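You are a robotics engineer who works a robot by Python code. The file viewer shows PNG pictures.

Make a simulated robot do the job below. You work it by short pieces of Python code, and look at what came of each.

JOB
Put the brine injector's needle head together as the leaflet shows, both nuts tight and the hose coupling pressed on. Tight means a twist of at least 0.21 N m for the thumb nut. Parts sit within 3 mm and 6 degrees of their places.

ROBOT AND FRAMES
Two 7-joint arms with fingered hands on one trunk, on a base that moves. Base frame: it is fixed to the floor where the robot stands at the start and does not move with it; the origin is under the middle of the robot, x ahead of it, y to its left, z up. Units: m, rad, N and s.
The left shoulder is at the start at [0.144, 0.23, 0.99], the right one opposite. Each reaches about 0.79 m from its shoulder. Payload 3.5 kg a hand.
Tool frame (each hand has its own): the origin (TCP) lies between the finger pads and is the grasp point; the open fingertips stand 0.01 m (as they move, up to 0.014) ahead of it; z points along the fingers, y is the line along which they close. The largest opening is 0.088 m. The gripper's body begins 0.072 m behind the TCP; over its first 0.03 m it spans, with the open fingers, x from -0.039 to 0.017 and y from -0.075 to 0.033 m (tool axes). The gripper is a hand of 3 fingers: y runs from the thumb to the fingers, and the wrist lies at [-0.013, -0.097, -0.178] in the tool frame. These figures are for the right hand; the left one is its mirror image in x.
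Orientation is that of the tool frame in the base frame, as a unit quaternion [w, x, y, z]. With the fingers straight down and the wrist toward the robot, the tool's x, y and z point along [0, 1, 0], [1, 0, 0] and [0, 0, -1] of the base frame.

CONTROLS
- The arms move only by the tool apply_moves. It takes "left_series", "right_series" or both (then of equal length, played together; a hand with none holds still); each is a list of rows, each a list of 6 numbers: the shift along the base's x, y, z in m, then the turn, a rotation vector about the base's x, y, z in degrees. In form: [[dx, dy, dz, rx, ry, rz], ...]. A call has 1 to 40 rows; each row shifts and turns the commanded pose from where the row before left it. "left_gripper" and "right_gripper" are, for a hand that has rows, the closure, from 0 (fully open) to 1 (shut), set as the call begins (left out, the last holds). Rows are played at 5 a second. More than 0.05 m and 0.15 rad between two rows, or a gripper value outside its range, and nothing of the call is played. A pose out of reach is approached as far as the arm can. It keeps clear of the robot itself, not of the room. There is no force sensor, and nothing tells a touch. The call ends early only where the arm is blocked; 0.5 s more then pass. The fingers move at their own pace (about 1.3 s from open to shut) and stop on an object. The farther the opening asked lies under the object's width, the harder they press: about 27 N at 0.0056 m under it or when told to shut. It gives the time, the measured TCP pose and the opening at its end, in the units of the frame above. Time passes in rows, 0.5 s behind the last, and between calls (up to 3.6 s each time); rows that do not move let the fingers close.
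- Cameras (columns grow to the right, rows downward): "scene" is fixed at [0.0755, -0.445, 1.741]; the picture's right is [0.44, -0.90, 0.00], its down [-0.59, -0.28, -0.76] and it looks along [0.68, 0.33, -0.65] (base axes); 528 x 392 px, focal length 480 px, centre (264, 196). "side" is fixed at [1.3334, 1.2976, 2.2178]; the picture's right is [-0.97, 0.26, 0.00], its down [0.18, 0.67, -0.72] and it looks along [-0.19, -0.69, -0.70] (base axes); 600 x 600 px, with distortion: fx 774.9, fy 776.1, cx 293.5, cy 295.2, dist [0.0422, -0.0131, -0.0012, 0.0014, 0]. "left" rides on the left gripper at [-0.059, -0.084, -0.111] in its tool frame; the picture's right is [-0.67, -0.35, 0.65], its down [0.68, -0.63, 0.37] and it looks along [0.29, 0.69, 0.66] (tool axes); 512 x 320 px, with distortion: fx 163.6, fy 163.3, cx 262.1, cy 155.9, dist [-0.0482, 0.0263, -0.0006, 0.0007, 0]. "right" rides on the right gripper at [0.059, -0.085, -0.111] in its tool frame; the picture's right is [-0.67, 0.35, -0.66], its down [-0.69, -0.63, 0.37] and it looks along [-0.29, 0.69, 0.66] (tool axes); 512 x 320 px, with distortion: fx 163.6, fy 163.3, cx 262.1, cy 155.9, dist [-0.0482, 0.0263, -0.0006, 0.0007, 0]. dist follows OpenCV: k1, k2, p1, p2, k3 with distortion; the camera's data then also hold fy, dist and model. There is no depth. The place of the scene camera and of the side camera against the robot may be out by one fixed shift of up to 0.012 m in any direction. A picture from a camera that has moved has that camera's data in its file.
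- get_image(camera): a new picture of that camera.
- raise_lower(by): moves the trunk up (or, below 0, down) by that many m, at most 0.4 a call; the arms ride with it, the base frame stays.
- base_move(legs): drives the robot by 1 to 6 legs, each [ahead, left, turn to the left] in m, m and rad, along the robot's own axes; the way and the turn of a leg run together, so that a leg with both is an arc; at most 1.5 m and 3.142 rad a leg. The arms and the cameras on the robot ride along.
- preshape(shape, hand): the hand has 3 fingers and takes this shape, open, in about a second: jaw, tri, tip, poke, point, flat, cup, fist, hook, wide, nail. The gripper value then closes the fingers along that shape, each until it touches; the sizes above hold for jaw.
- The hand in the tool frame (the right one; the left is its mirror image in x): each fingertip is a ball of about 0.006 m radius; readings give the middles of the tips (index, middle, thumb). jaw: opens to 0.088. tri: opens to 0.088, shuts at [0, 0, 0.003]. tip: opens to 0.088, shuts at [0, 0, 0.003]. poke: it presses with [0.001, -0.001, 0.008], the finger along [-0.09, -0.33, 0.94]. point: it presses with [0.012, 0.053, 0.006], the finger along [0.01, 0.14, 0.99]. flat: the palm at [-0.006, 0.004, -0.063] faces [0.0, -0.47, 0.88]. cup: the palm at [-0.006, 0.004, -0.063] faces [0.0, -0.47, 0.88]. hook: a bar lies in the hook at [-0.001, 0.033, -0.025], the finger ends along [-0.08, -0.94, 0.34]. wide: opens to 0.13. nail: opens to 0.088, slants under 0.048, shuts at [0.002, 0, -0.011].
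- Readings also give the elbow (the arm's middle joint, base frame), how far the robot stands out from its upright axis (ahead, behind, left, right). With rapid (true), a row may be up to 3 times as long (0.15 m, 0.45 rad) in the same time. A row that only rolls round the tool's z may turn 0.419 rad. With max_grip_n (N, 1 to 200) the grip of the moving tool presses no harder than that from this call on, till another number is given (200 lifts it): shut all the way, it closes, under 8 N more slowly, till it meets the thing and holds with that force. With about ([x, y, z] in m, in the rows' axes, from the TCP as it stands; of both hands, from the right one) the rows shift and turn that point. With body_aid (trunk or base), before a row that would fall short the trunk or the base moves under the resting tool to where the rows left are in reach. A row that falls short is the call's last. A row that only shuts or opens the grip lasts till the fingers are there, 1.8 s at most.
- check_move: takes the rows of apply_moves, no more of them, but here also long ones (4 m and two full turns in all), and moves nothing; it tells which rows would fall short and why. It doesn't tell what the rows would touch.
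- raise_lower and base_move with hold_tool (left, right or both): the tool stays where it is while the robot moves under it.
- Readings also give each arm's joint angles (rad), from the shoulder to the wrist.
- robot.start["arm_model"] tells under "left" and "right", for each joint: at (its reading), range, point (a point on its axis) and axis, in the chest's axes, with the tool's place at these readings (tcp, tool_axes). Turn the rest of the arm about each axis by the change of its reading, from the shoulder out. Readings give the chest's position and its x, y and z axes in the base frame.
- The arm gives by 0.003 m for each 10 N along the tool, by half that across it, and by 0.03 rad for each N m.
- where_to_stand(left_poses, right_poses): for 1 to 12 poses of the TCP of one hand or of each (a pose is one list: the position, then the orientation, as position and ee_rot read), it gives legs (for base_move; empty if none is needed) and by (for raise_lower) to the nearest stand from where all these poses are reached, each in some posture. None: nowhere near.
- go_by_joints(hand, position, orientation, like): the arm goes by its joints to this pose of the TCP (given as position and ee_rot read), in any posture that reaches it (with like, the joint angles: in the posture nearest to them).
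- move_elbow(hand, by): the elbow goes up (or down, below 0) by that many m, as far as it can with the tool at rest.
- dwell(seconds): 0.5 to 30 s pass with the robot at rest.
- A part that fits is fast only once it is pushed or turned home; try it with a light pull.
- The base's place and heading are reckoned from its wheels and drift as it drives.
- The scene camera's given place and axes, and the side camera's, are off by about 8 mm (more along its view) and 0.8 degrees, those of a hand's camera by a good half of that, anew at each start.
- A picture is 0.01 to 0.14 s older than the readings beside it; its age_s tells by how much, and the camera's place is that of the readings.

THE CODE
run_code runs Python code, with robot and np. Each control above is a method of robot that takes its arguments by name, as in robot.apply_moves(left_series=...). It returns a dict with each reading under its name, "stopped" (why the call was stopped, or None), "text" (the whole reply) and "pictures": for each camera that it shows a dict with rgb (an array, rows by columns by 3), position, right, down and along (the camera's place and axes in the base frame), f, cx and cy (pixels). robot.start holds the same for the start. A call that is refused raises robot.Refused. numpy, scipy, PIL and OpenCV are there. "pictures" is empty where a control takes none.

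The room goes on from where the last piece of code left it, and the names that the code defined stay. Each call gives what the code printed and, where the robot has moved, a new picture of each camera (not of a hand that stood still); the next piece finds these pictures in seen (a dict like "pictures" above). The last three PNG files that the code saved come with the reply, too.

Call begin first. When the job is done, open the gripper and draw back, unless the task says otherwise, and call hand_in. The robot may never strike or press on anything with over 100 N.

Request:
begin()

```text
The code runs in /workdir/runs/start0.
time_s: 0.0
left_position: [0.5677, 0.0602, 0.9897]
left_ee_rot: [0.0, 0.707, 0.707, 0.0]
left_width: 0.0877
left_shape: jaw
left_fingertips: [[-0.0046, 0.049, 0.0021], [0.0084, 0.0497, 0.0034], [0.0004, -0.0502, 0.0011]]
left_joint angles: [2.334, 1.012, -1.344, 1.84, 2.032, -1.852, 1.941]
left_elbow: [0.3867, 0.3444, 1.1268]
right_position: [0.4387, -0.3348, 1.0486]
right_ee_rot: [-0.002, 0.708, 0.707, 0.002]
right_width: 0.0875
right_shape: jaw
right_fingertips: [[0.0052, 0.0486, 0.0019], [-0.0098, 0.0497, 0.0031], [-0.0006, -0.0503, 0.0009]]
right_joint angles: [1.325, 2.206, -0.291, 2.107, 2.477, -1.613, 1.131]
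right_elbow: [0.1122, -0.4962, 1.1252]
trunk travel left (down, up): [-0.075, 0.38]
robot x, y, heading: [0.001, -0.0014, -0.004]
stands out: [0.632, 0.244, 0.402, 0.574]
chest position: [0.0854, -0.001, 0.9776]
chest axes: [[0.9282, 0.0003, -0.372], [0.0, 1.0, 0.0009], [0.372, -0.0009, 0.9282]]
at 0 s; pictures: scene, right, left, side
```

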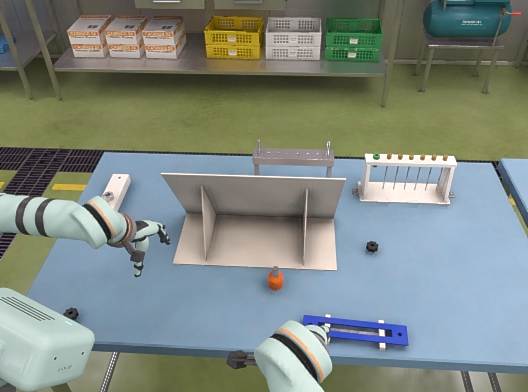

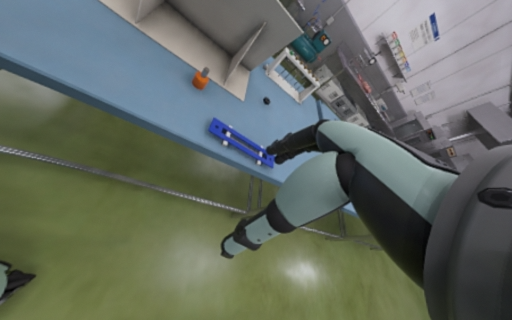

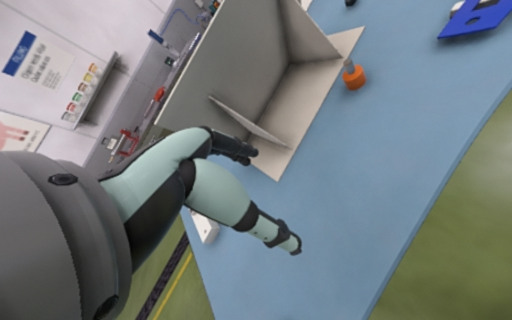

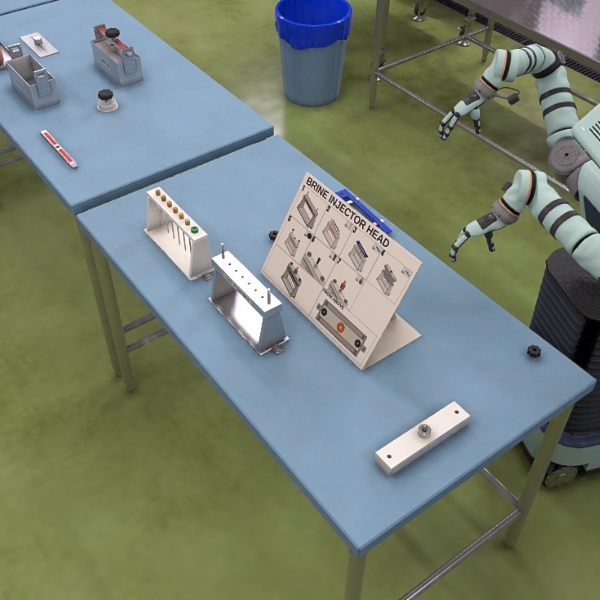

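```python
from PIL import Image
import os
print(os.getcwd())
print(robot.start.keys())
P=robot.start['pictures']
for k,v in P.items():
    print(k,{a:(b if a!='rgb' else b.shape) for a,b in v.items()})
def crop(p,box,s,name):
    im=Image.fromarray(p['rgb']).crop(box)
    im=im.resize((int(im.width*s),int(im.height*s)),Image.LANCZOS); im.save(name)
crop(P['side'],(250,160,440,380),5,'a.png')
crop(P['scene'],(230,120,480,370),4,'b.png')
crop(P['side'],(130,170,310,370),5,'c.png')
print(robot.start['arm_model'])
```

```text
/workdir/runs/start0
dict_keys(['stopped', 'text', 'time_s', 'left_position', 'left_ee_rot', 'left_width', 'left_shape', 'left_fingertips', 'left_joint angles', 'left_elbow', 'right_position', 'right_ee_rot', 'right_width', 'right_shape', 'right_fingertips', 'right_joint angles', 'right_elbow', 'trunk travel left (down, up)', 'robot x, y, heading', 'stands out', 'chest position', 'chest axes', 'pictures', 'arm_model'])
scene {'position': array([ 0.0755, -0.445 ,  1.741 ]), 'right': array([ 0.4353, -0.9003,  0.    ]), 'down': array([-0.5854, -0.283 , -0.7597]), 'along': array([ 0.684 ,  0.3307, -0.6502]), 'f': 479.9, 'cx': 264.0, 'cy': 196.0, 'age_s': 0.08, 'rgb': (392, 528, 3)}
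right {'position': array([ 0.3528, -0.2757,  1.157 ]), 'right': array([ 0.3476, -0.6718,  0.6542]), 'down': array([-0.6303, -0.6839, -0.3674]), 'along': array([ 0.6942, -0.2847, -0.6611]), 'f': 163.6, 'cx': 262.1, 'cy': 155.9, 'fy': 163.3, 'dist': array([-0.0482,  0.0263, -0.0006,  0.0007,  0.    ]), 'model': 'radial', 'age_s': 0.088, 'rgb': (320, 512, 3)}
left {'position': array([4.8370e-01, 2.0000e-04, 1.1017e+00]), 'right': array([-0.3477, -0.6693, -0.6566]), 'down': array([-0.6301,  0.6853, -0.3649]), 'along': array([ 0.6942,  0.2868, -0.6601]), 'f': 163.6, 'cx': 262.1, 'cy': 155.9, 'fy': 163.3, 'dist': array([-0.0482,  0.0263, -0.0006,  0.0007,  0.    ]), 'model': 'radial', 'age_s': 0.094, 'rgb': (320, 512, 3)}
side {'position': array([1.3334, 1.2976, 2.2178]), 'right': array([-0.9661,  0.258 ,  0.    ]), 'down': array([ 0.1794,  0.6719, -0.7186]), 'along': array([-0.1854, -0.6942, -0.6955]), 'f': 774.9, 'cx': 293.5, 'cy': 295.2, 'fy': 776.1, 'dist': array([ 0.0422, -0.0131, -0.0012,  0.0014,  0.    ]), 'model': 'radial', 'age_s': 0.083, 'rgb': (600, 600, 3)}
{'left': {'at': [2.33263, 1.01159, -1.34321, 1.83905, 2.03069, -1.85092, 1.94098], 'range': [[-1.15192, 2.96706], [-0.40143, 2.56563], [-2.56563, 2.56563], [0.03491, 2.51327], [-2.86234, 2.86234], [-2.86234, 2.86234], [-3.00197, 3.00197]], 'point': [[0.0356, 0.1739, -0.0001], [0.0499, 0.2314, 0.0321], [0.0991, 0.2738, 0.0948], [0.2228, 0.3474, 0.2515], [0.2538, 0.2644, 0.2885], [0.2824, 0.0748, 0.3201], [0.3296, 0.0748, 0.2918]], 'axis': [[0.0009, -0.9556, -0.2947], [-0.6933, -0.213, 0.6884], [-0.5451, -0.4698, -0.6943], [0.7818, 0.0142, -0.6234], [-0.1474, 0.9756, -0.1626], [-0.8443, 0.3126, -0.4352], [-0.8575, 0.0001, 0.5145]], 'slides': [False, False, False, False, False, False, False], 'tcp': [0.439, 0.062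, 0.1916], 'tool_axes': [[-0.0004, 1.0, -0.0009], [0.9269, 0.0007, 0.3752], [0.3752, -0.0007, -0.9269]]}, 'right': {'at': [1.32383, 2.20592, -0.29095, 2.10626, 2.47645, -1.61234, 1.13167], 'range': [[-1.15192, 2.96706], [-0.40143, 2.56563], [-2.56563, 2.56563], [0.03491, 2.51327], [-2.86234, 2.86234], [-2.86234, 2.86234], [-3.00197, 3.00197]], 'point': [[0.0355, -0.1721, 0.0002], [0.0547, -0.235, 0.0147], [0.0257, -0.3144, 0.0468], [-0.0276, -0.4947, 0.1464], [0.0254, -0.46, 0.2184], [0.1397, -0.3453, 0.3259], [0.1868, -0.3453, 0.2976]], 'axis': [[-0.0016, -0.9551, 0.2963], [-0.2406, -0.2873, -0.9271], [-0.3208, -0.878, 0.3553], [-0.8086, 0.4492, 0.38], [0.5879, 0.5902, 0.5532], [0.832, -0.3693, 0.414], [0.8573, 0.0, -0.5148]], 'slides': [False, False, False, False, False, False, False], 'tcp': [0.2962, -0.3326, 0.1974], 'tool_axes': [[0.0008, 1.0, 0.0012], [0.9271, -0.0012, 0.3748], [0.3748, 0.0008, -0.9271]]}}
at 0 s; pictures: a.png, b.png, c.png
```

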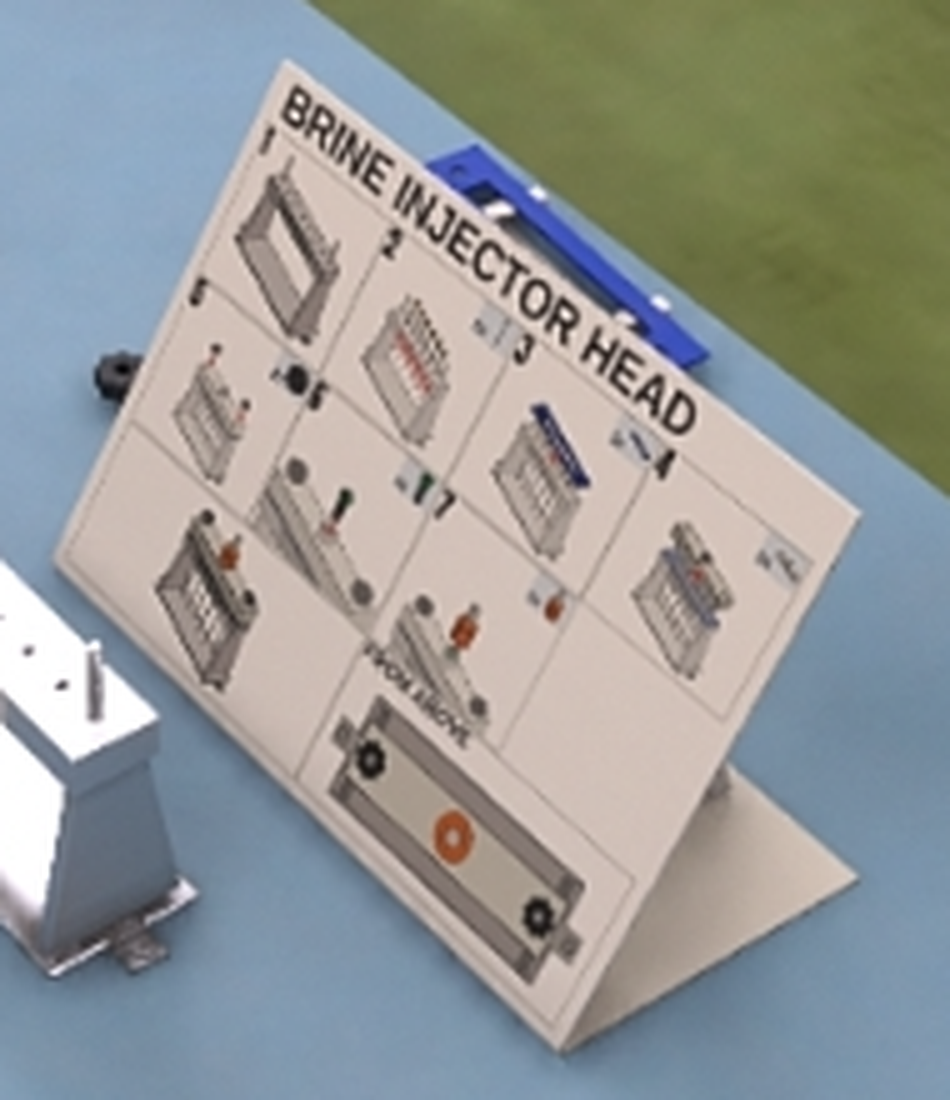

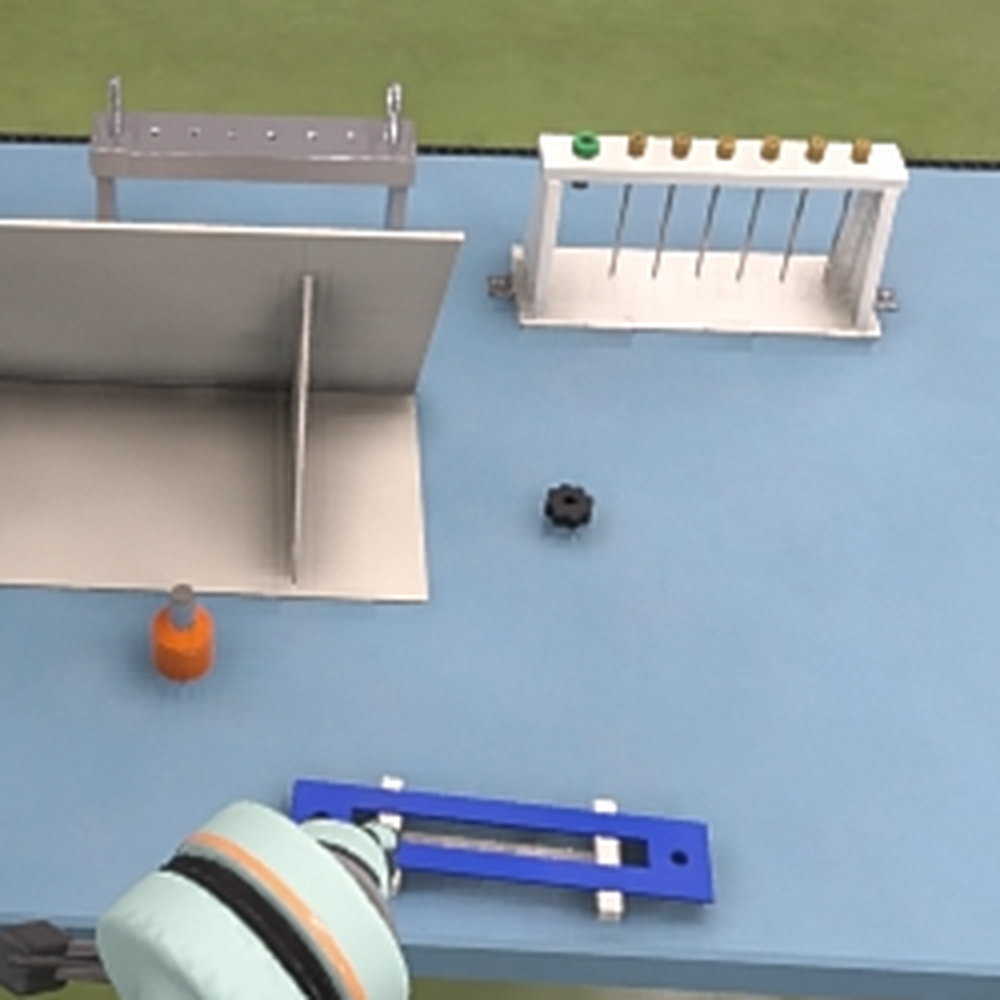

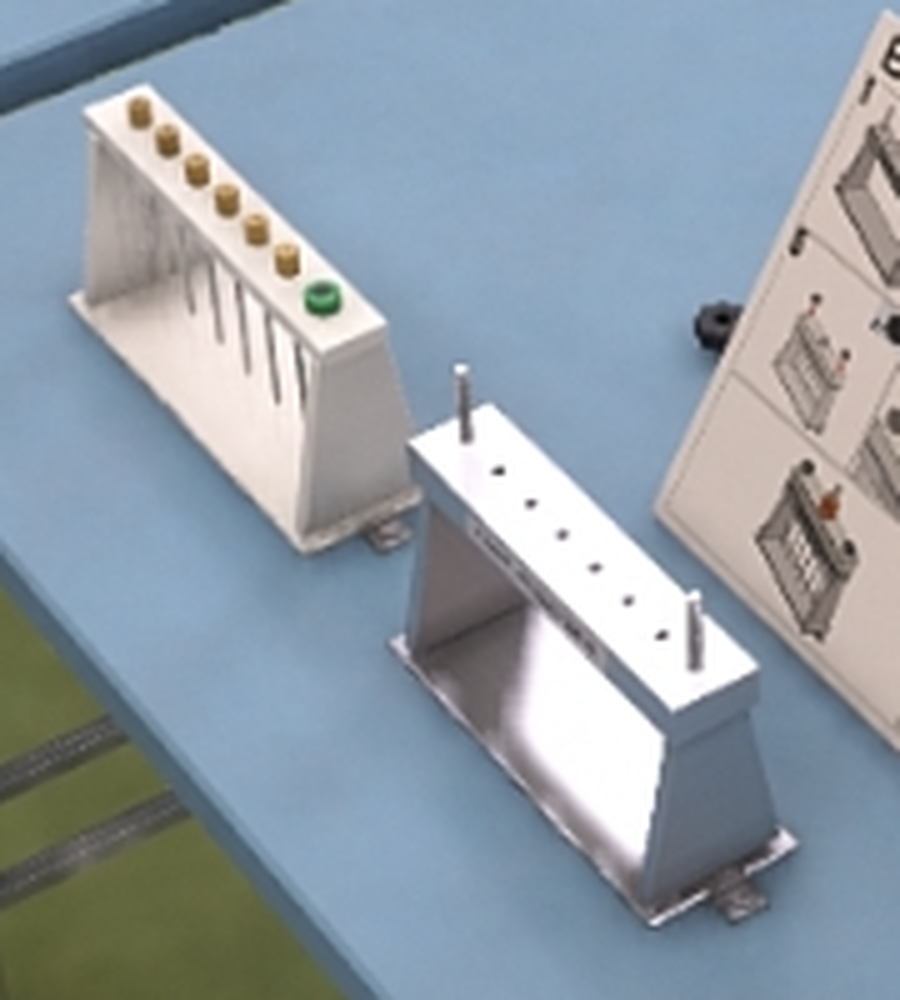

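```python
import cv2
from scipy.spatial.transform import Rotation as Rot
np.set_printoptions(precision=4,suppress=True,linewidth=160)
def Kof(p): return np.array([[p['f'],0,p['cx']],[0,p.get('fy',p['f']),p['cy']],[0,0,1.]])
def Dof(p): return np.array(p.get('dist',np.zeros(5)),float)
def Rof(p): return np.array([p['right'],p['down'],p['along']],float)
def ray(p,uv):
    x=cv2.undistortPointsIter(np.array([[uv]],float),Kof(p),Dof(p),None,None,(3,50,1e-9))[0,0]
    d=Rof(p).T@np.array([x[0],x[1],1]); return np.array(p['position'],float),d/np.linalg.norm(d)
def proj(p,X):
    X=np.atleast_2d(np.array(X,float)); Xc=(X-p['position'])@Rof(p).T
    return cv2.projectPoints(Xc,np.zeros(3),np.zeros(3),Kof(p),Dof(p))[0][:,0].squeeze()
def tri(*obs):
    A=np.zeros((3,3));b=np.zeros(3);rs=[]
    for p,uv in obs:
        o,d=ray(p,uv);M=np.eye(3)-np.outer(d,d);A+=M;b+=M@o;rs.append((o,M))
    X=np.linalg.solve(A,b);return X,[round(float(np.linalg.norm(M@(X-o))),4) for o,M in rs]
def onz(p,uv,z):
    o,d=ray(p,uv);return o+d*(z-o[2])/d[2]
S,D=P['scene'],P['side']
pairs={'studL':((258.7,139.5),(268.8,289)),'studR':((328.5,141.3),(222,244)),'green':((376.5,156),(194.5,229.5)),'n6':((445.2,157.5),(158,192)),
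'nut1':((372.3,246.5),(273.5,235)),'nut2':((71,313),(534,351)),'tabFL':((104,151),(360,549)),'tabFR':((490,162),(76,215)),
'leafTR':((345.5,178.5),(307.5,172)),'leafTL':((161,174),(421.5,263)),'leafbaseL':((174,263),(421.5,335.5)),'cover':((109,193),(424,428))}
for k,(a,b) in pairs.items(): print(k,*tri((S,a),(D,b)))
```

```text
studL [1.0593 0.0483 1.002 ] [0.0016, 0.0016]
studR [ 1.1313 -0.129   1.0053] [0.0004, 0.0004]
green [ 1.1813 -0.2545  0.9625] [0.0012, 0.0012]
n6 [ 1.2491 -0.4272  0.9684] [0.0002, 0.0002]
nut1 [ 0.9596 -0.3236  0.8426] [0.0023, 0.0023]
nut2 [0.4672 0.2408 0.8305] [0.0095, 0.0095]
tabFL [1.0213 0.6098 0.8142] [0.0052, 0.0052]
tabFR [ 1.4812 -0.5555  0.8397] [0.0003, 0.0003]
leafTR [ 0.8863 -0.2476  1.091 ] [0.0023, 0.0023]
leafTL [0.7344 0.1332 1.0803] [0.0041, 0.0041]
leafbaseL [0.7005 0.1175 0.8229] [0.0079, 0.0079]
cover [0.8136 0.4058 0.8634] [0.0065, 0.0065]
at 0 s; pictures: none, as the robot has not moved
```

```python
zt=0.825
for k,uv in {'FL':(360,549),'FR':(76,213),'NR':(277,135),'NL':(596,380),'t2a':(74,205),'t2b':(273,127)}.items(): print('side',k,onz(D,uv,zt))
for k,uv in {'FL':(104,151),'FR':(490,162),'near1':(100,343),'near2':(528,361),'gasketL':(304,323),'gasketR':(408,335),'coupl':(275.5,287)}.items(): print('scene',k,onz(S,uv,zt))
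for k,uv in {'shelfleg1':(59,99),'shelfleg2':(385,107),'shelfleg0':(31,99),'compr':(420,93),'compr2':(487,94),'grate1':(0,148),'grate2':(100,150)}.items(): print('scene floor',k,onz(S,uv,0))
for k,uv in {'legNL':(510,545),'legFR':(131,390),'bin':(312,100),'sinkleg':(372,108),'robotbase':(570,485),'c1':(0,600),'c2':(600,600),'c3':(0,300)}.items(): print('side floor',k,onz(D,uv,0))
crop(D,(400,0,600,250),4,'a.png')
crop(D,(360,300,600,600),3.5,'b.png')
crop(S,(0,0,528,392),2,'c.png')
```

```text
side FL [1.0197 0.6185 0.825 ]
side FR [ 1.482  -0.5842  0.825 ]
side NR [ 0.8202 -0.8342  0.825 ]
side NL [0.361  0.3591 0.825 ]
side t2a [ 1.4852 -0.624   0.825 ]
side t2b [ 0.8213 -0.8844  0.825 ]
scene FL [1.0149 0.5951 0.825 ]
scene FR [ 1.5046 -0.5575  0.825 ]
scene near1 [0.4448 0.1274 0.825 ]
scene near2 [ 0.8013 -0.7082  0.825 ]
scene gasketL [ 0.6839 -0.2505  0.825 ]
scene gasketR [ 0.7545 -0.4675  0.825 ]
scene coupl [ 0.7484 -0.1504  0.825 ]
scene floor shelfleg1 [2.2362 2.263  0.    ]
scene floor shelfleg2 [3.1599 0.0889 0.    ]
scene floor shelfleg0 [2.1472 2.4471 0.    ]
scene floor compr [ 3.4748 -0.092   0.    ]
scene floor compr2 [ 3.6759 -0.543   0.    ]
scene floor grate1 [1.6008 2.1451 0.    ]
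scene floor grate2 [1.8586 1.5617 0.    ]
side floor legNL [0.3848 0.3201 0.    ]
side floor legFR [ 1.4434 -0.5891  0.    ]
side floor bin [ 0.2436 -2.3878  0.    ]
side floor sinkleg [-0.049  -2.2213  0.    ]
side floor robotbase [0.1005 0.1768 0.    ]
side floor c1 [1.896  0.0938 0.    ]
side floor c2 [0.2117 0.5413 0.    ]
side floor c3 [ 1.9041 -1.1965  0.    ]
at 0 s; pictures: a.png, b.png, c.png
```

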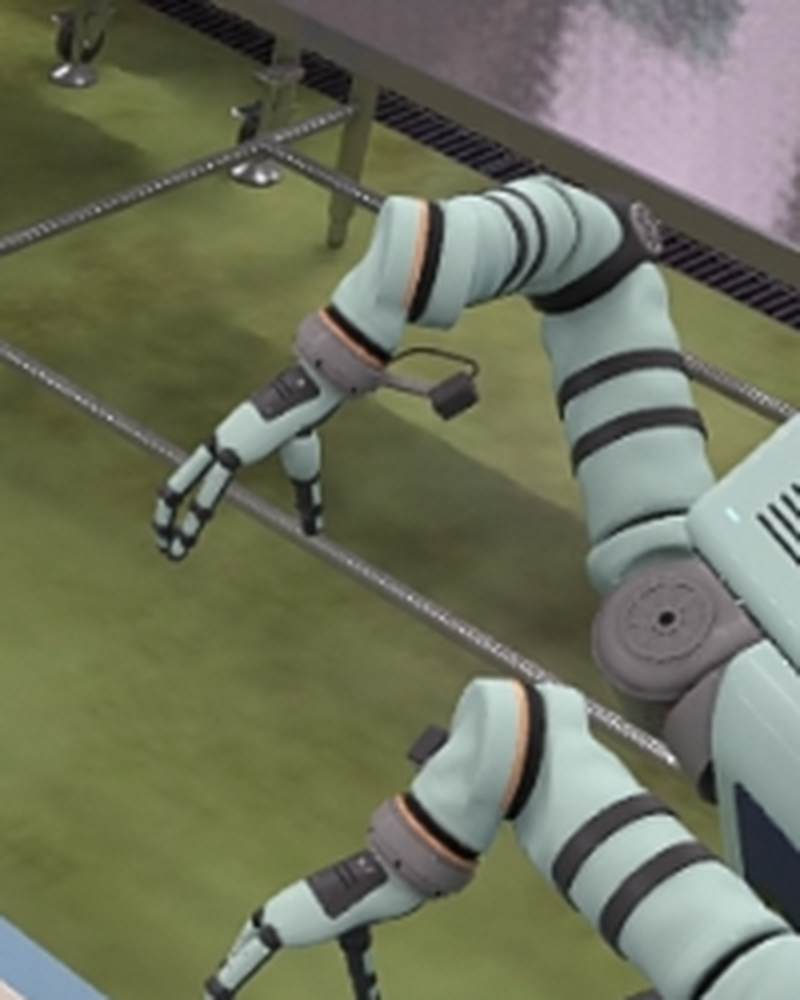

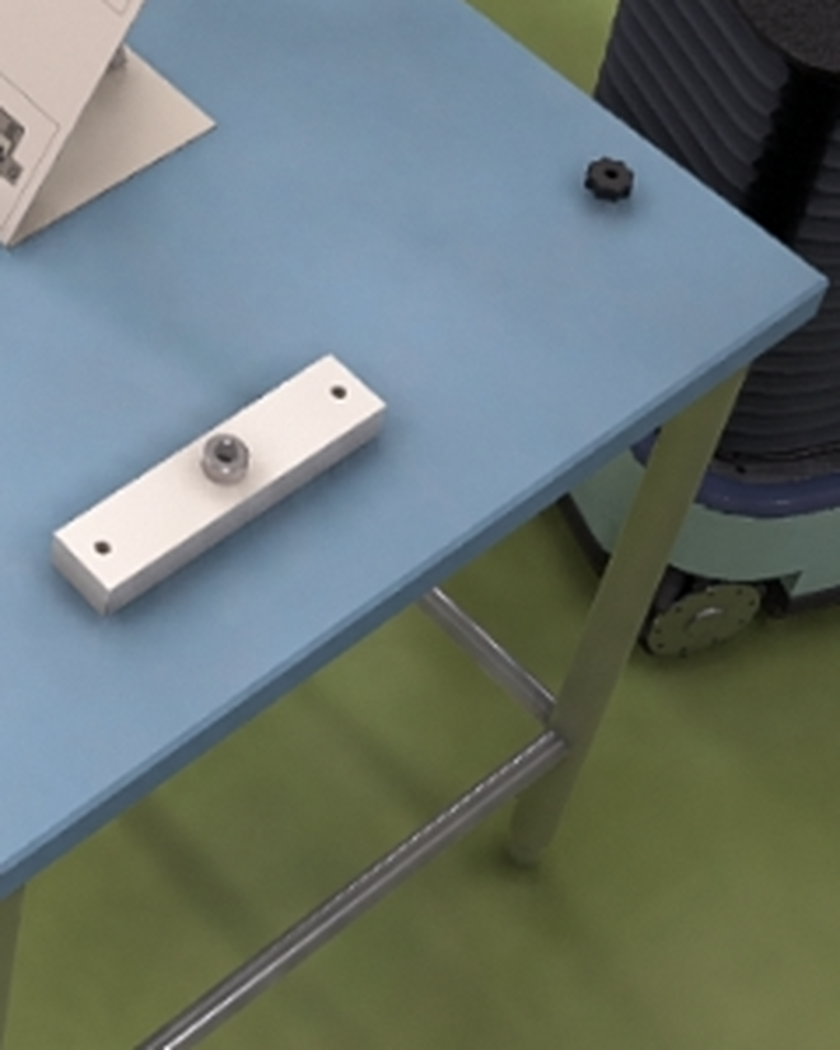

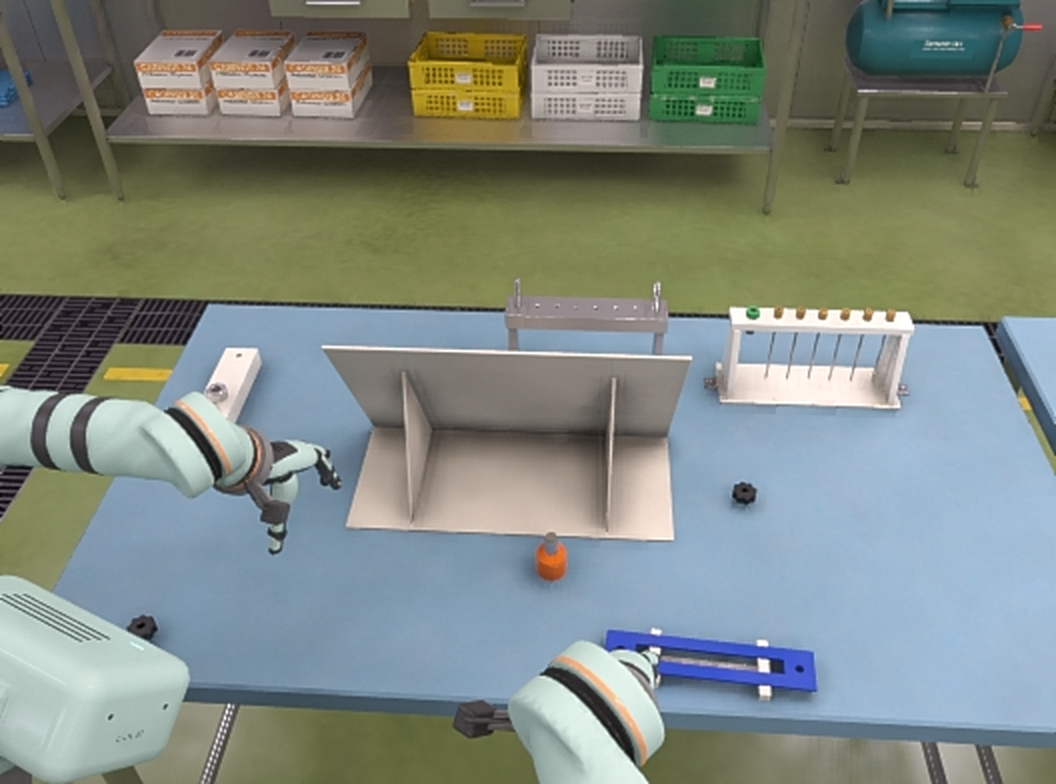

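```python
import pickle
ST={'last':robot.start}
def q2R(q): return Rot.from_quat([q[1],q[2],q[3],q[0]]).as_matrix()
def R2q(R):
    q=Rot.from_matrix(R).as_quat(); return [float(q[3]),float(q[0]),float(q[1]),float(q[2])]
def pose(h,r=None):
    r=r or ST['last']; return np.array(r[h+'_position'],float),q2R(r[h+'_ee_rot'])
R0=np.array([[0,1,0],[1,0,0],[0,0,-1.]])
def Rz(d): return Rot.from_euler('z',d,degrees=True).as_matrix()
def Rv(ax,d): return Rot.from_rotvec(np.array(ax,float)/np.linalg.norm(ax)*np.radians(d)).as_matrix()
def down(yaw): return Rz(yaw)@R0
def mkrows(p0,Ra,p1,Rb,step=0.035,astep=7.,n=None):
    dp=np.array(p1)-p0; rv=Rot.from_matrix(Rb@Ra.T).as_rotvec(degrees=True)
    if n is None: n=max(1,int(np.ceil(max(np.linalg.norm(dp)/step,np.linalg.norm(rv)/astep))))
    return [[*map(float,dp/n),*map(float,rv/n)] for _ in range(n)]
def upd(r):
    ST['last']=r
    if r.get('stopped'): print('STOPPED:',r['stopped'])
    return r
def show(h=None):
    r=ST['last']
    for k in (['left','right'] if h is None else [h]):
        p,R=pose(k); print(k,'p',p,'z',R[:,2],'yaw %.2f'%np.degrees(np.arctan2(R[1,1],R[0,1])),'w',r[k+'_width'],'q',np.array(r[k+'_joint angles']),'elb',r[k+'_elbow'])
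def mv(h,rows,g=None,**kw):
    a={h+'_series':rows}
    if g is not None: a[h+'_gripper']=float(g)
    return upd(robot.apply_moves(**a,**kw))
def goto(h,p,R=None,g=None,step=0.035,astep=7.,check=True,**kw):
    p0,Ra=pose(h); R=Ra if R is None else R
    rows=mkrows(p0,Ra,p,R,step,astep)
    r=mv(h,rows,g,**kw)
    p1,R1=pose(h); e=np.linalg.norm(p1-p); ea=np.degrees(np.linalg.norm(Rot.from_matrix(R@R1.T).as_rotvec()))
    if e>0.003 or ea>1: print('goto err',h,p1-p,ea, r['text'][:300])
    return r
r=robot.check_move(left_series=mkrows(*pose('left'),[0.45,0.24,0.97],down(0)))
print(r['text'])
r=goto('left',[0.45,0.24,0.97],down(0))
print(r['text'])
print(r['pictures'].keys())
```

```text
every row is in reach
left fingertips at the last pose, as now bent (base frame): [[0.499, 0.236, 0.97], [0.5, 0.25, 0.969], [0.4, 0.241, 0.97]]
time_s: 1.9
left_position: [0.4506, 0.2409, 0.971]
left_ee_rot: [0.002, 0.707, 0.707, 0.0]
left_width: 0.0877
left_shape: jaw
left_fingertips: [[-0.0046, 0.049, 0.0021], [0.0084, 0.0497, 0.0034], [0.0004, -0.0502, 0.0011]]
left_joint angles: [2.243, 1.792, -1.225, 2.416, 2.164, -1.747, 1.71]
left_elbow: [0.2246, 0.5029, 1.0928]
right_position: [0.4373, -0.3339, 1.0481]
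right_ee_rot: [-0.002, 0.708, 0.707, 0.002]
right_width: 0.0876
right_shape: jaw
right_fingertips: [[0.0052, 0.0486, 0.0019], [-0.0098, 0.0497, 0.0031], [-0.0006, -0.0503, 0.0009]]
right_joint angles: [1.319, 2.203, -0.29, 2.105, 2.475, -1.613, 1.133]
right_elbow: [0.1148, -0.4988, 1.1241]
left joints allow a turn about the tool's z of: [1.396, -1.047]
trunk travel left (down, up): [-0.075, 0.38]
robot x, y, heading: [0.001, -0.0014, -0.004]
stands out: [0.515, 0.245, 0.57, 0.574]
chest position: [0.0821, -0.0012, 0.9783]
chest axes: [[0.9287, -0.0002, -0.3709], [0.0002, 1.0, 0.0], [0.3709, 0.0, 0.9287]]
dict_keys([])
at 2 s; pictures: scene, left, side
```

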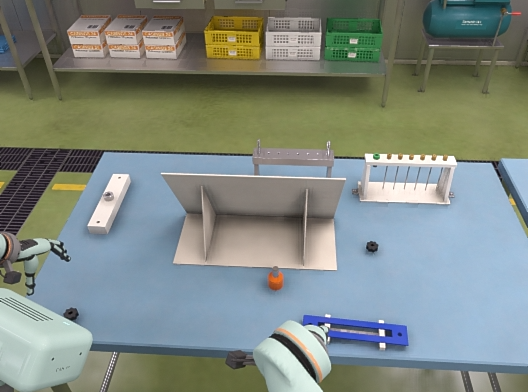

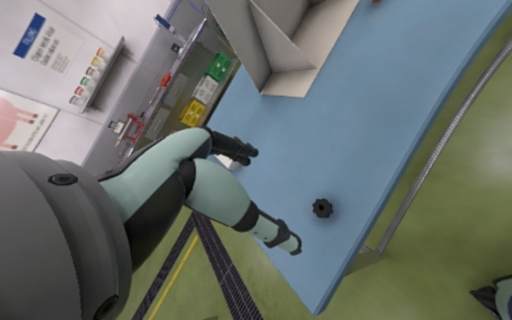

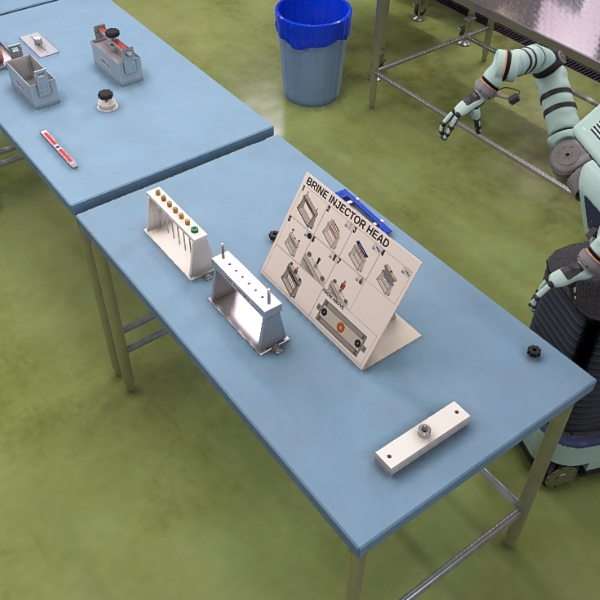

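```python
def snap(c):
    r=robot.get_image(camera=c); p=dict(r['pictures'][c]); p['cam']=c
    if 'left_position' in r: ST['last']=r
    p['r']={k:v for k,v in ST['last'].items() if k not in('pictures','text')}
    return p
r=robot.get_image(camera='left'); print(r.keys()); print(r['text'])
def zoom(p,c,half,s,marks=None,grid=True):
    hx,hy=(half,half) if np.isscalar(half) else half
    x0,y0=int(round(c[0]))-hx,int(round(c[1]))-hy
    M=np.array([[s,0,(-x0+0.5)*s-0.5],[0,s,(-y0+0.5)*s-0.5]],float)
    im=cv2.warpAffine(p['rgb'],M,(int(2*hx*s),int(2*hy*s)),flags=cv2.INTER_CUBIC)
    f=lambda u:(int(round((u[0]-x0+0.5)*s-0.5)),int(round((u[1]-y0+0.5)*s-0.5)))
    if grid:
        st=5 if s>=10 else 10 if s>=4 else 20
        for x in range((x0//st+1)*st,x0+2*hx,st):
            X=f((x,0))[0]; cv2.line(im,(X,0),(X,7),(255,255,0),1); cv2.putText(im,str(x),(X-12,19),0,0.38,(255,255,0),1,cv2.LINE_AA)
        for y in range((y0//st+1)*st,y0+2*hy,st):
            Y=f((0,y))[1]; cv2.line(im,(0,Y),(7,Y),(255,255,0),1); cv2.putText(im,str(y),(9,Y+4),0,0.38,(255,255,0),1,cv2.LINE_AA)
    if marks is not None:
        for m in np.atleast_2d(marks):
            if np.all(np.abs(m)<5000): cv2.circle(im,f(m),2,(255,0,0),-1,cv2.LINE_AA)
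    return im
def save(ims,name,cols=None):
    if not isinstance(ims,list): ims=[ims]
    cols=cols or len(ims); H=max(i.shape[0] for i in ims); W=max(i.shape[1] for i in ims)
    rows=(len(ims)+cols-1)//cols; out=np.zeros((rows*H,cols*W,3),np.uint8)
    for k,i in enumerate(ims): out[k//cols*H:k//cols*H+i.shape[0],k%cols*W:k%cols*W+i.shape[1]]=i
    Image.fromarray(out).save(name)
V=[snap('left')]
goto('left',[0.465,0.25,0.885],down(0)); V.append(snap('left'))
goto('left',[0.465,0.25,0.885],down(-45)); V.append(snap('left'))
goto('left',[0.50,0.28,0.885],down(0)); V.append(snap('left'))
show()
N2=np.array([0.467,0.24,0.84])
save([zoom(v,proj(v,N2),30,8,proj(v,N2)) for v in V],'a.png',2)
```

```text
dict_keys(['stopped', 'text', 'taken', 'pictures'])
taken
left p [0.5003 0.2798 0.8849] z [ 0.0014  0.0014 -1.    ] yaw -0.16 w 0.0877 q [ 1.878  1.836 -1.255  2.372  1.742 -1.395  1.496] elb [0.2147, 0.5149, 1.0688]
right p [ 0.4373 -0.3339  1.0482] z [ 0.      0.0057 -1.    ] yaw -0.08 w 0.0876 q [ 1.321  2.204 -0.29   2.105  2.477 -1.613  1.133] elb [0.1148, -0.4988, 1.1241]
at 7 s; pictures: scene, left, side, a.png
```

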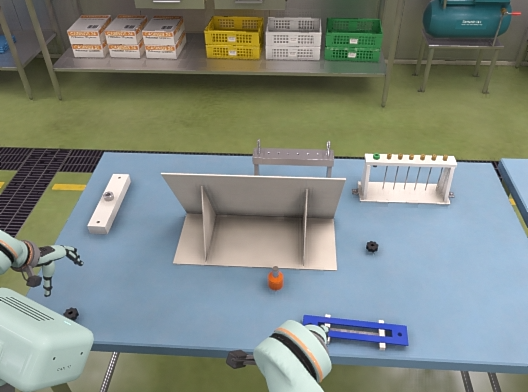

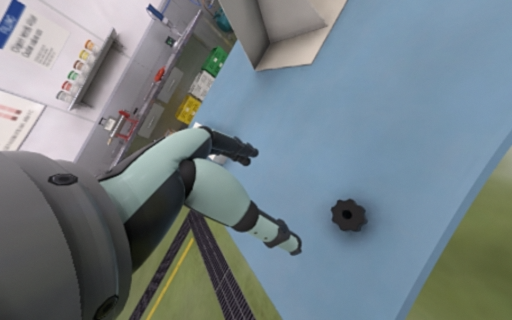

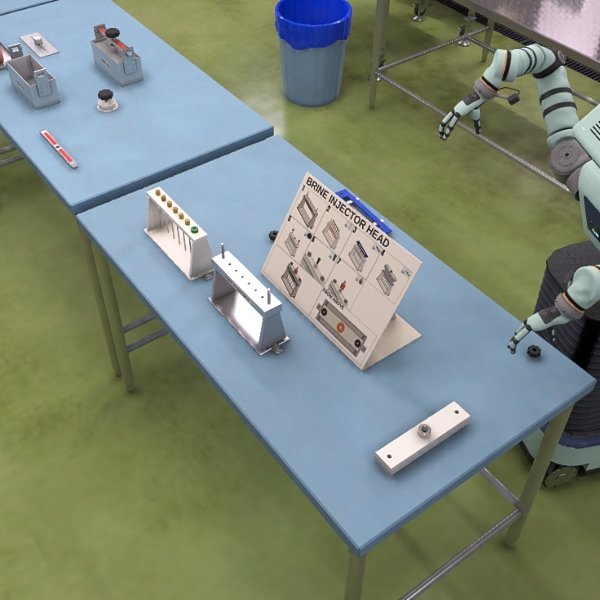

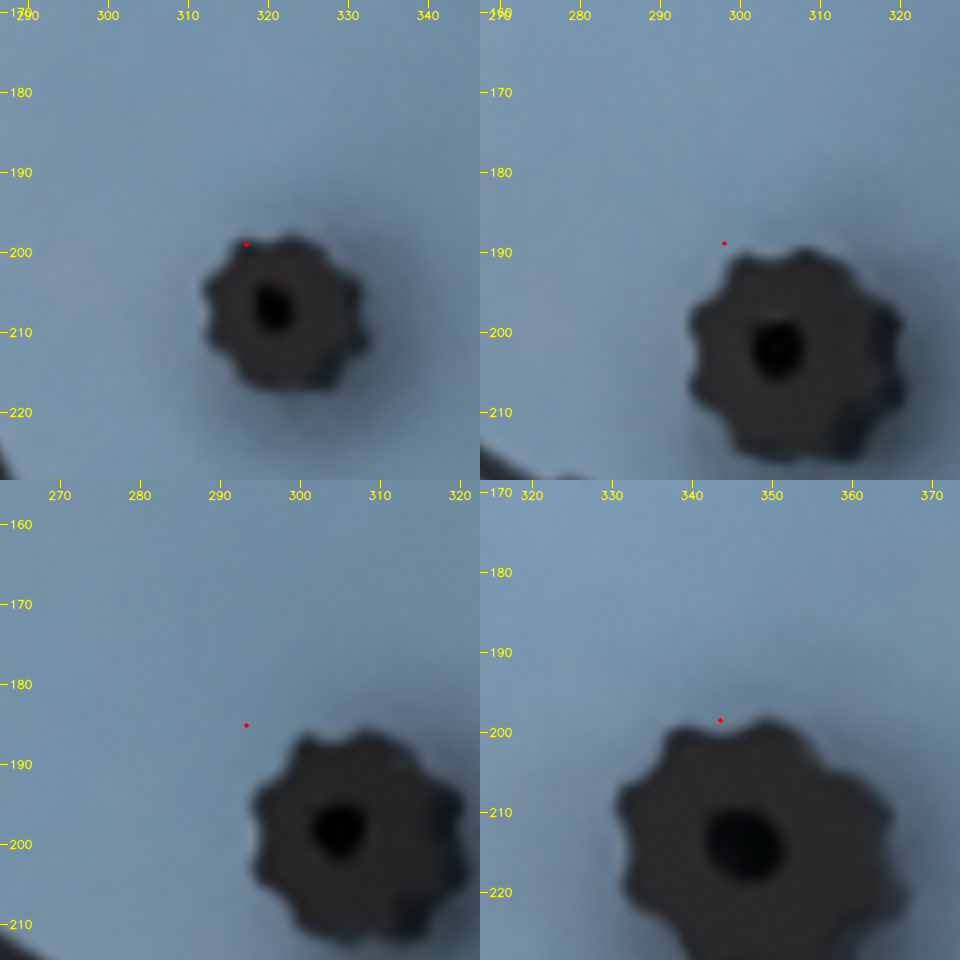

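```python
obs=list(zip(V,[(320.7,207),(304.7,202),(304.9,198.3),(346.5,214.2)]))
X,e=tri(*obs); print(X,e)
for v,uv in obs: print(proj(v,X)-uv)
for uv in [(330.5,209),(338,199.5),(349.5,198.3),(331.5,220)]:
    print(np.linalg.norm(onz(V[3],uv,X[2])-X))
print(np.linalg.norm(onz(V[3],(341.5,213),X[2])-onz(V[3],(351.5,215.5),X[2])))
# table corner in views
save([zoom(v,(256,160),(256,160),1.9,grid=True) for v in V],'a.png',2)
for v in V:
    p,R=pose('left',v['r']); print(R.T@(v['position']-p), (Rof(v)@R).ravel())
```

```text
[0.4622 0.2496 0.8169] [0.0012, 0.0008, 0.0009, 0.0012]
[-0.079   0.7609]
[-0.6109 -0.4299]
[ 0.801  -0.0792]
[ 0.0123 -1.3161]
0.015856662123694153
0.015035430588970911
0.014627931851130416
0.016664397688557285
0.009251520163943318
[-0.0593 -0.0836 -0.1091] [-0.6686 -0.3506  0.6558  0.6868 -0.629   0.3641  0.2849  0.6938  0.6614]
[-0.0584 -0.0833 -0.1098] [-0.6697 -0.3497  0.6553  0.6855 -0.6307  0.364   0.2859  0.6929  0.662 ]
[-0.0574 -0.0843 -0.1105] [-0.6697 -0.3498  0.6551  0.6863 -0.6287  0.3658  0.2839  0.6946  0.6611]
[-0.0585 -0.084  -0.1111] [-0.6693 -0.3483  0.6562  0.6862 -0.6285  0.3664  0.2846  0.6956  0.6597]
at 7 s; pictures: a.png
```

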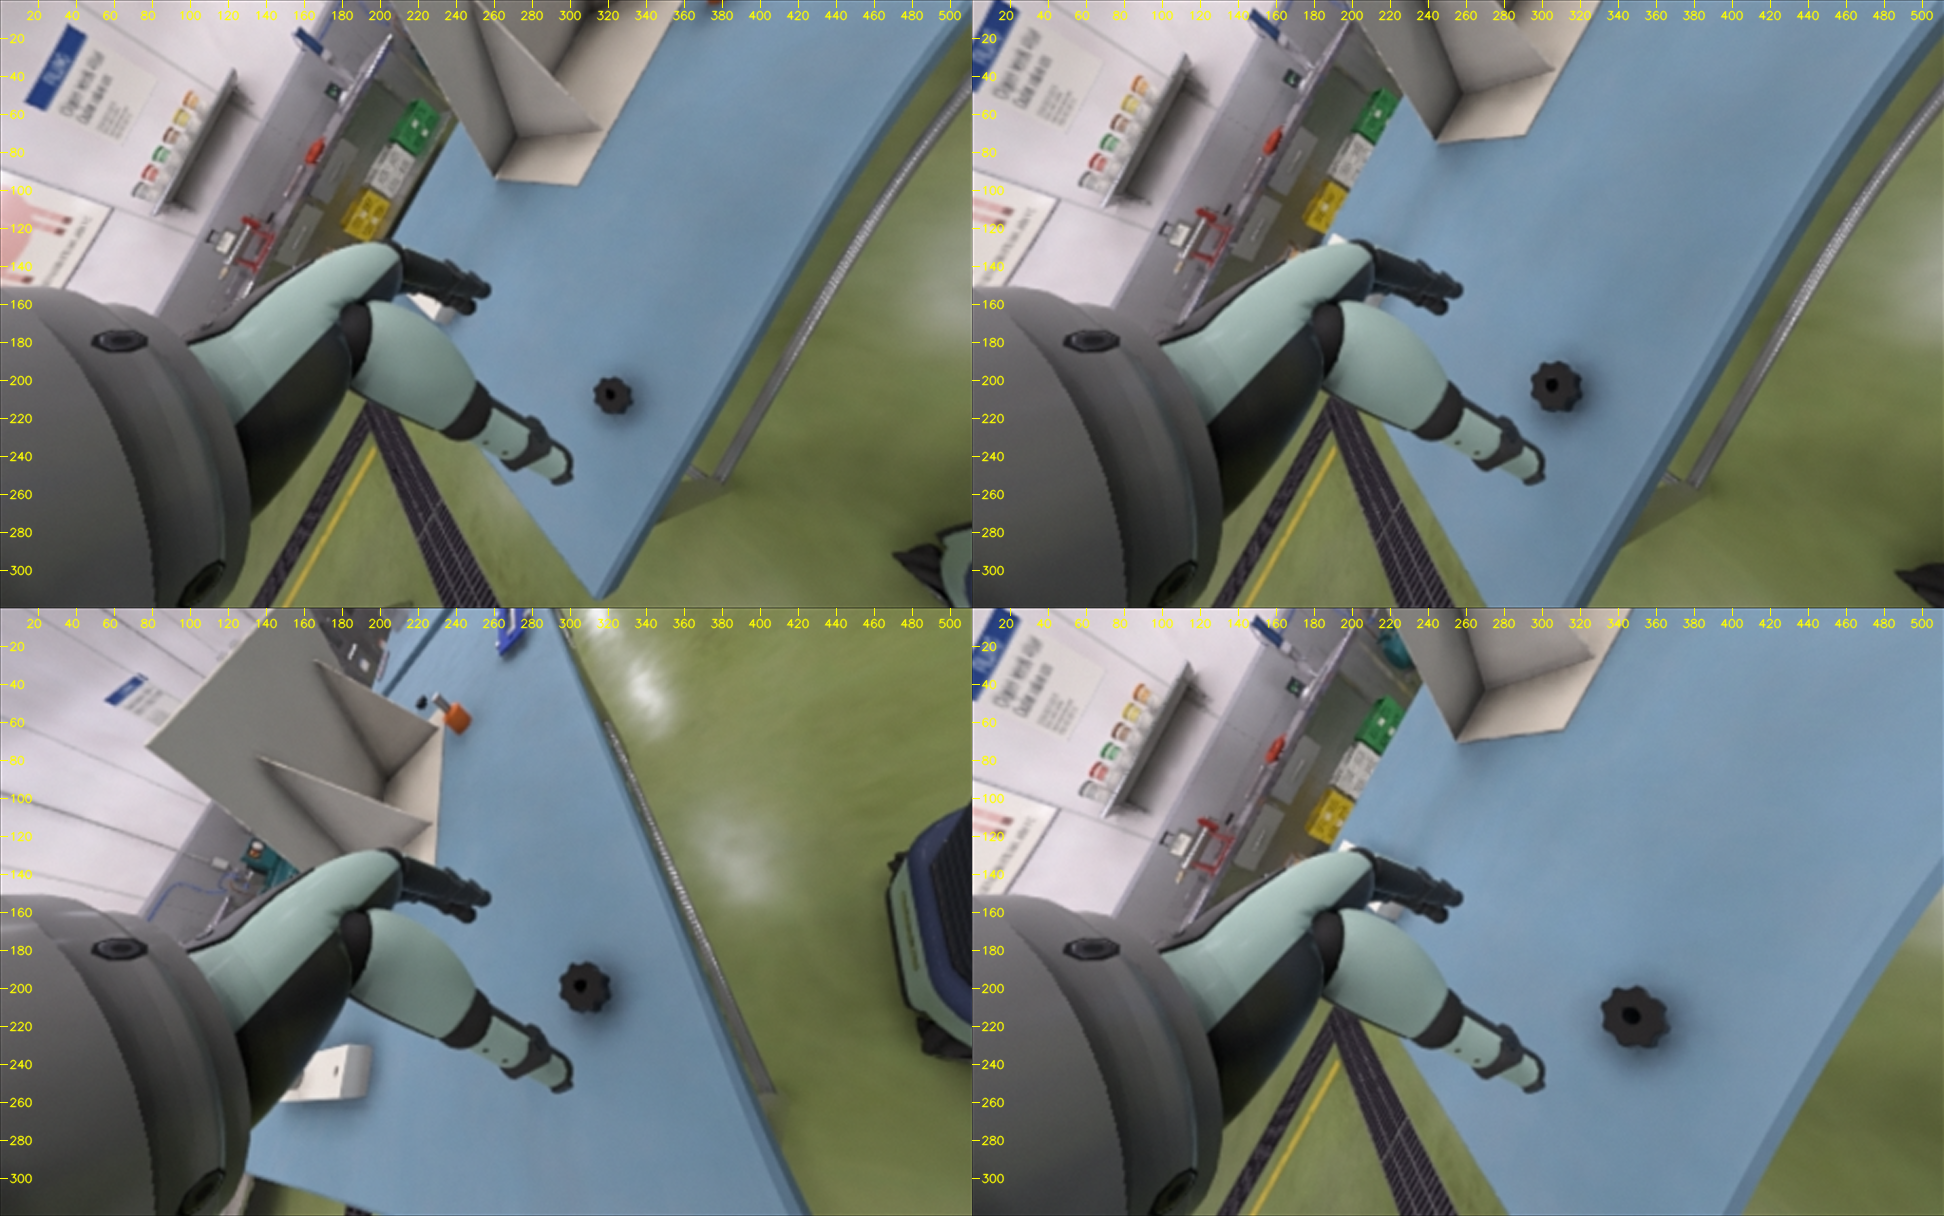

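```python
goto('left',[0.46,0.26,1.02],down(0))
r=upd(robot.raise_lower(by=0.12)); print(r['text'])
p,_=pose('left'); goto('left',p,down(50)); v1=snap('left')
p,_=pose('left'); goto('left',p,down(0)); v2=snap('left')
def level(p,f=260,size=(1000,700),pitch=35,yaw=None):
    a=np.array(p['along']); yaw=np.degrees(np.arctan2(a[1],a[0])) if yaw is None else yaw
    c,s=np.cos(np.radians(pitch)),np.sin(np.radians(pitch))
    al=Rz(yaw)@np.array([c,0,-s]); ri=Rz(yaw)@np.array([0,-1.,0]); dn=np.cross(al,ri)
    return reproj(p,np.array([ri,dn,al]),f,size)
def reproj(p,Rn,f,size):
    Kn=np.array([[f,0,(size[0]-1)/2],[0,f,(size[1]-1)/2],[0,0,1.]])
    m1,m2=cv2.initUndistortRectifyMap(Kof(p),Dof(p),Rn@Rof(p).T,Kn,size,cv2.CV_32FC1)
    im=cv2.remap(p['rgb'],m1,m2,cv2.INTER_CUBIC)
    return dict(rgb=im,position=np.array(p['position']),right=Rn[0],down=Rn[1],along=Rn[2],f=f,cx=Kn[0,2],cy=Kn[1,2])
save([level(v1)['rgb'],level(v2)['rgb']],'a.png',1)
```

```text
goto err left [ 0.0003 -0.0012 -0.003 ] 0.30322585045875267 time_s: 8.8
left_position: [0.4603, 0.2588, 1.017]
left_ee_rot: [-0.001, 0.708, 0.706, -0.002]
left_width: 0.0877
left_shape: jaw
left_fingertips: [[-0.0046, 0.049, 0.0021], [0.0084, 0.0497, 0.0034], [0.0004, -0.0502, 0.0011]]
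left_joint angles: [2.213, 1.778, -1.091, 2.258, 2.309, -1.876, 1.63]
lef
time_s: 10.8
left_position: [0.4613, 0.2594, 1.1379]
left_ee_rot: [-0.002, 0.708, 0.706, -0.002]
left_width: 0.0877
left_shape: jaw
left_fingertips: [[-0.0046, 0.049, 0.0021], [0.0084, 0.0497, 0.0034], [0.0004, -0.0502, 0.0011]]
left_joint angles: [1.747, 1.602, -0.949, 2.126, 2.124, -1.799, 1.546]
left_elbow: [0.2038, 0.4946, 1.2275]
right_position: [0.4388, -0.3331, 1.167]
right_ee_rot: [0.0, 0.707, 0.707, 0.0]
right_width: 0.0876
right_shape: jaw
right_fingertips: [[0.0052, 0.0486, 0.0019], [-0.0098, 0.0497, 0.0031], [-0.0006, -0.0503, 0.0009]]
right_joint angles: [0.45, 2.306, 0.089, 1.977, 2.381, -1.22, 0.911]
right_elbow: [0.0779, -0.4602, 1.3167]
trunk travel left (down, up): [-0.195, 0.26]
robot x, y, heading: [0.001, -0.0014, -0.004]
stands out: [0.526, 0.23, 0.561, 0.539]
chest position: [0.0276, 0.0003, 1.1165]
chest axes: [[0.9838, 0.0, -0.1794], [0.0, 1.0, 0.0], [0.1794, 0.0, 0.9838]]
goto err left [-0.0012  0.      0.0032] 0.25669031288585875 time_s: 12.8
left_position: [0.4601, 0.2594, 1.1411]
left_ee_rot: [0.0, 0.34, 0.94, 0.001]
left_width: 0.0877
left_shape: jaw
left_fingertips: [[-0.0046, 0.049, 0.0021], [0.0084, 0.0497, 0.0034], [0.0004, -0.0502, 0.0011]]
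left_joint angles: [2.251, 1.379, -1.529, 2.049, 2.445, -2.379, 2.789]
left_e
at 15 s; pictures: scene, right, left, side, a.png
```

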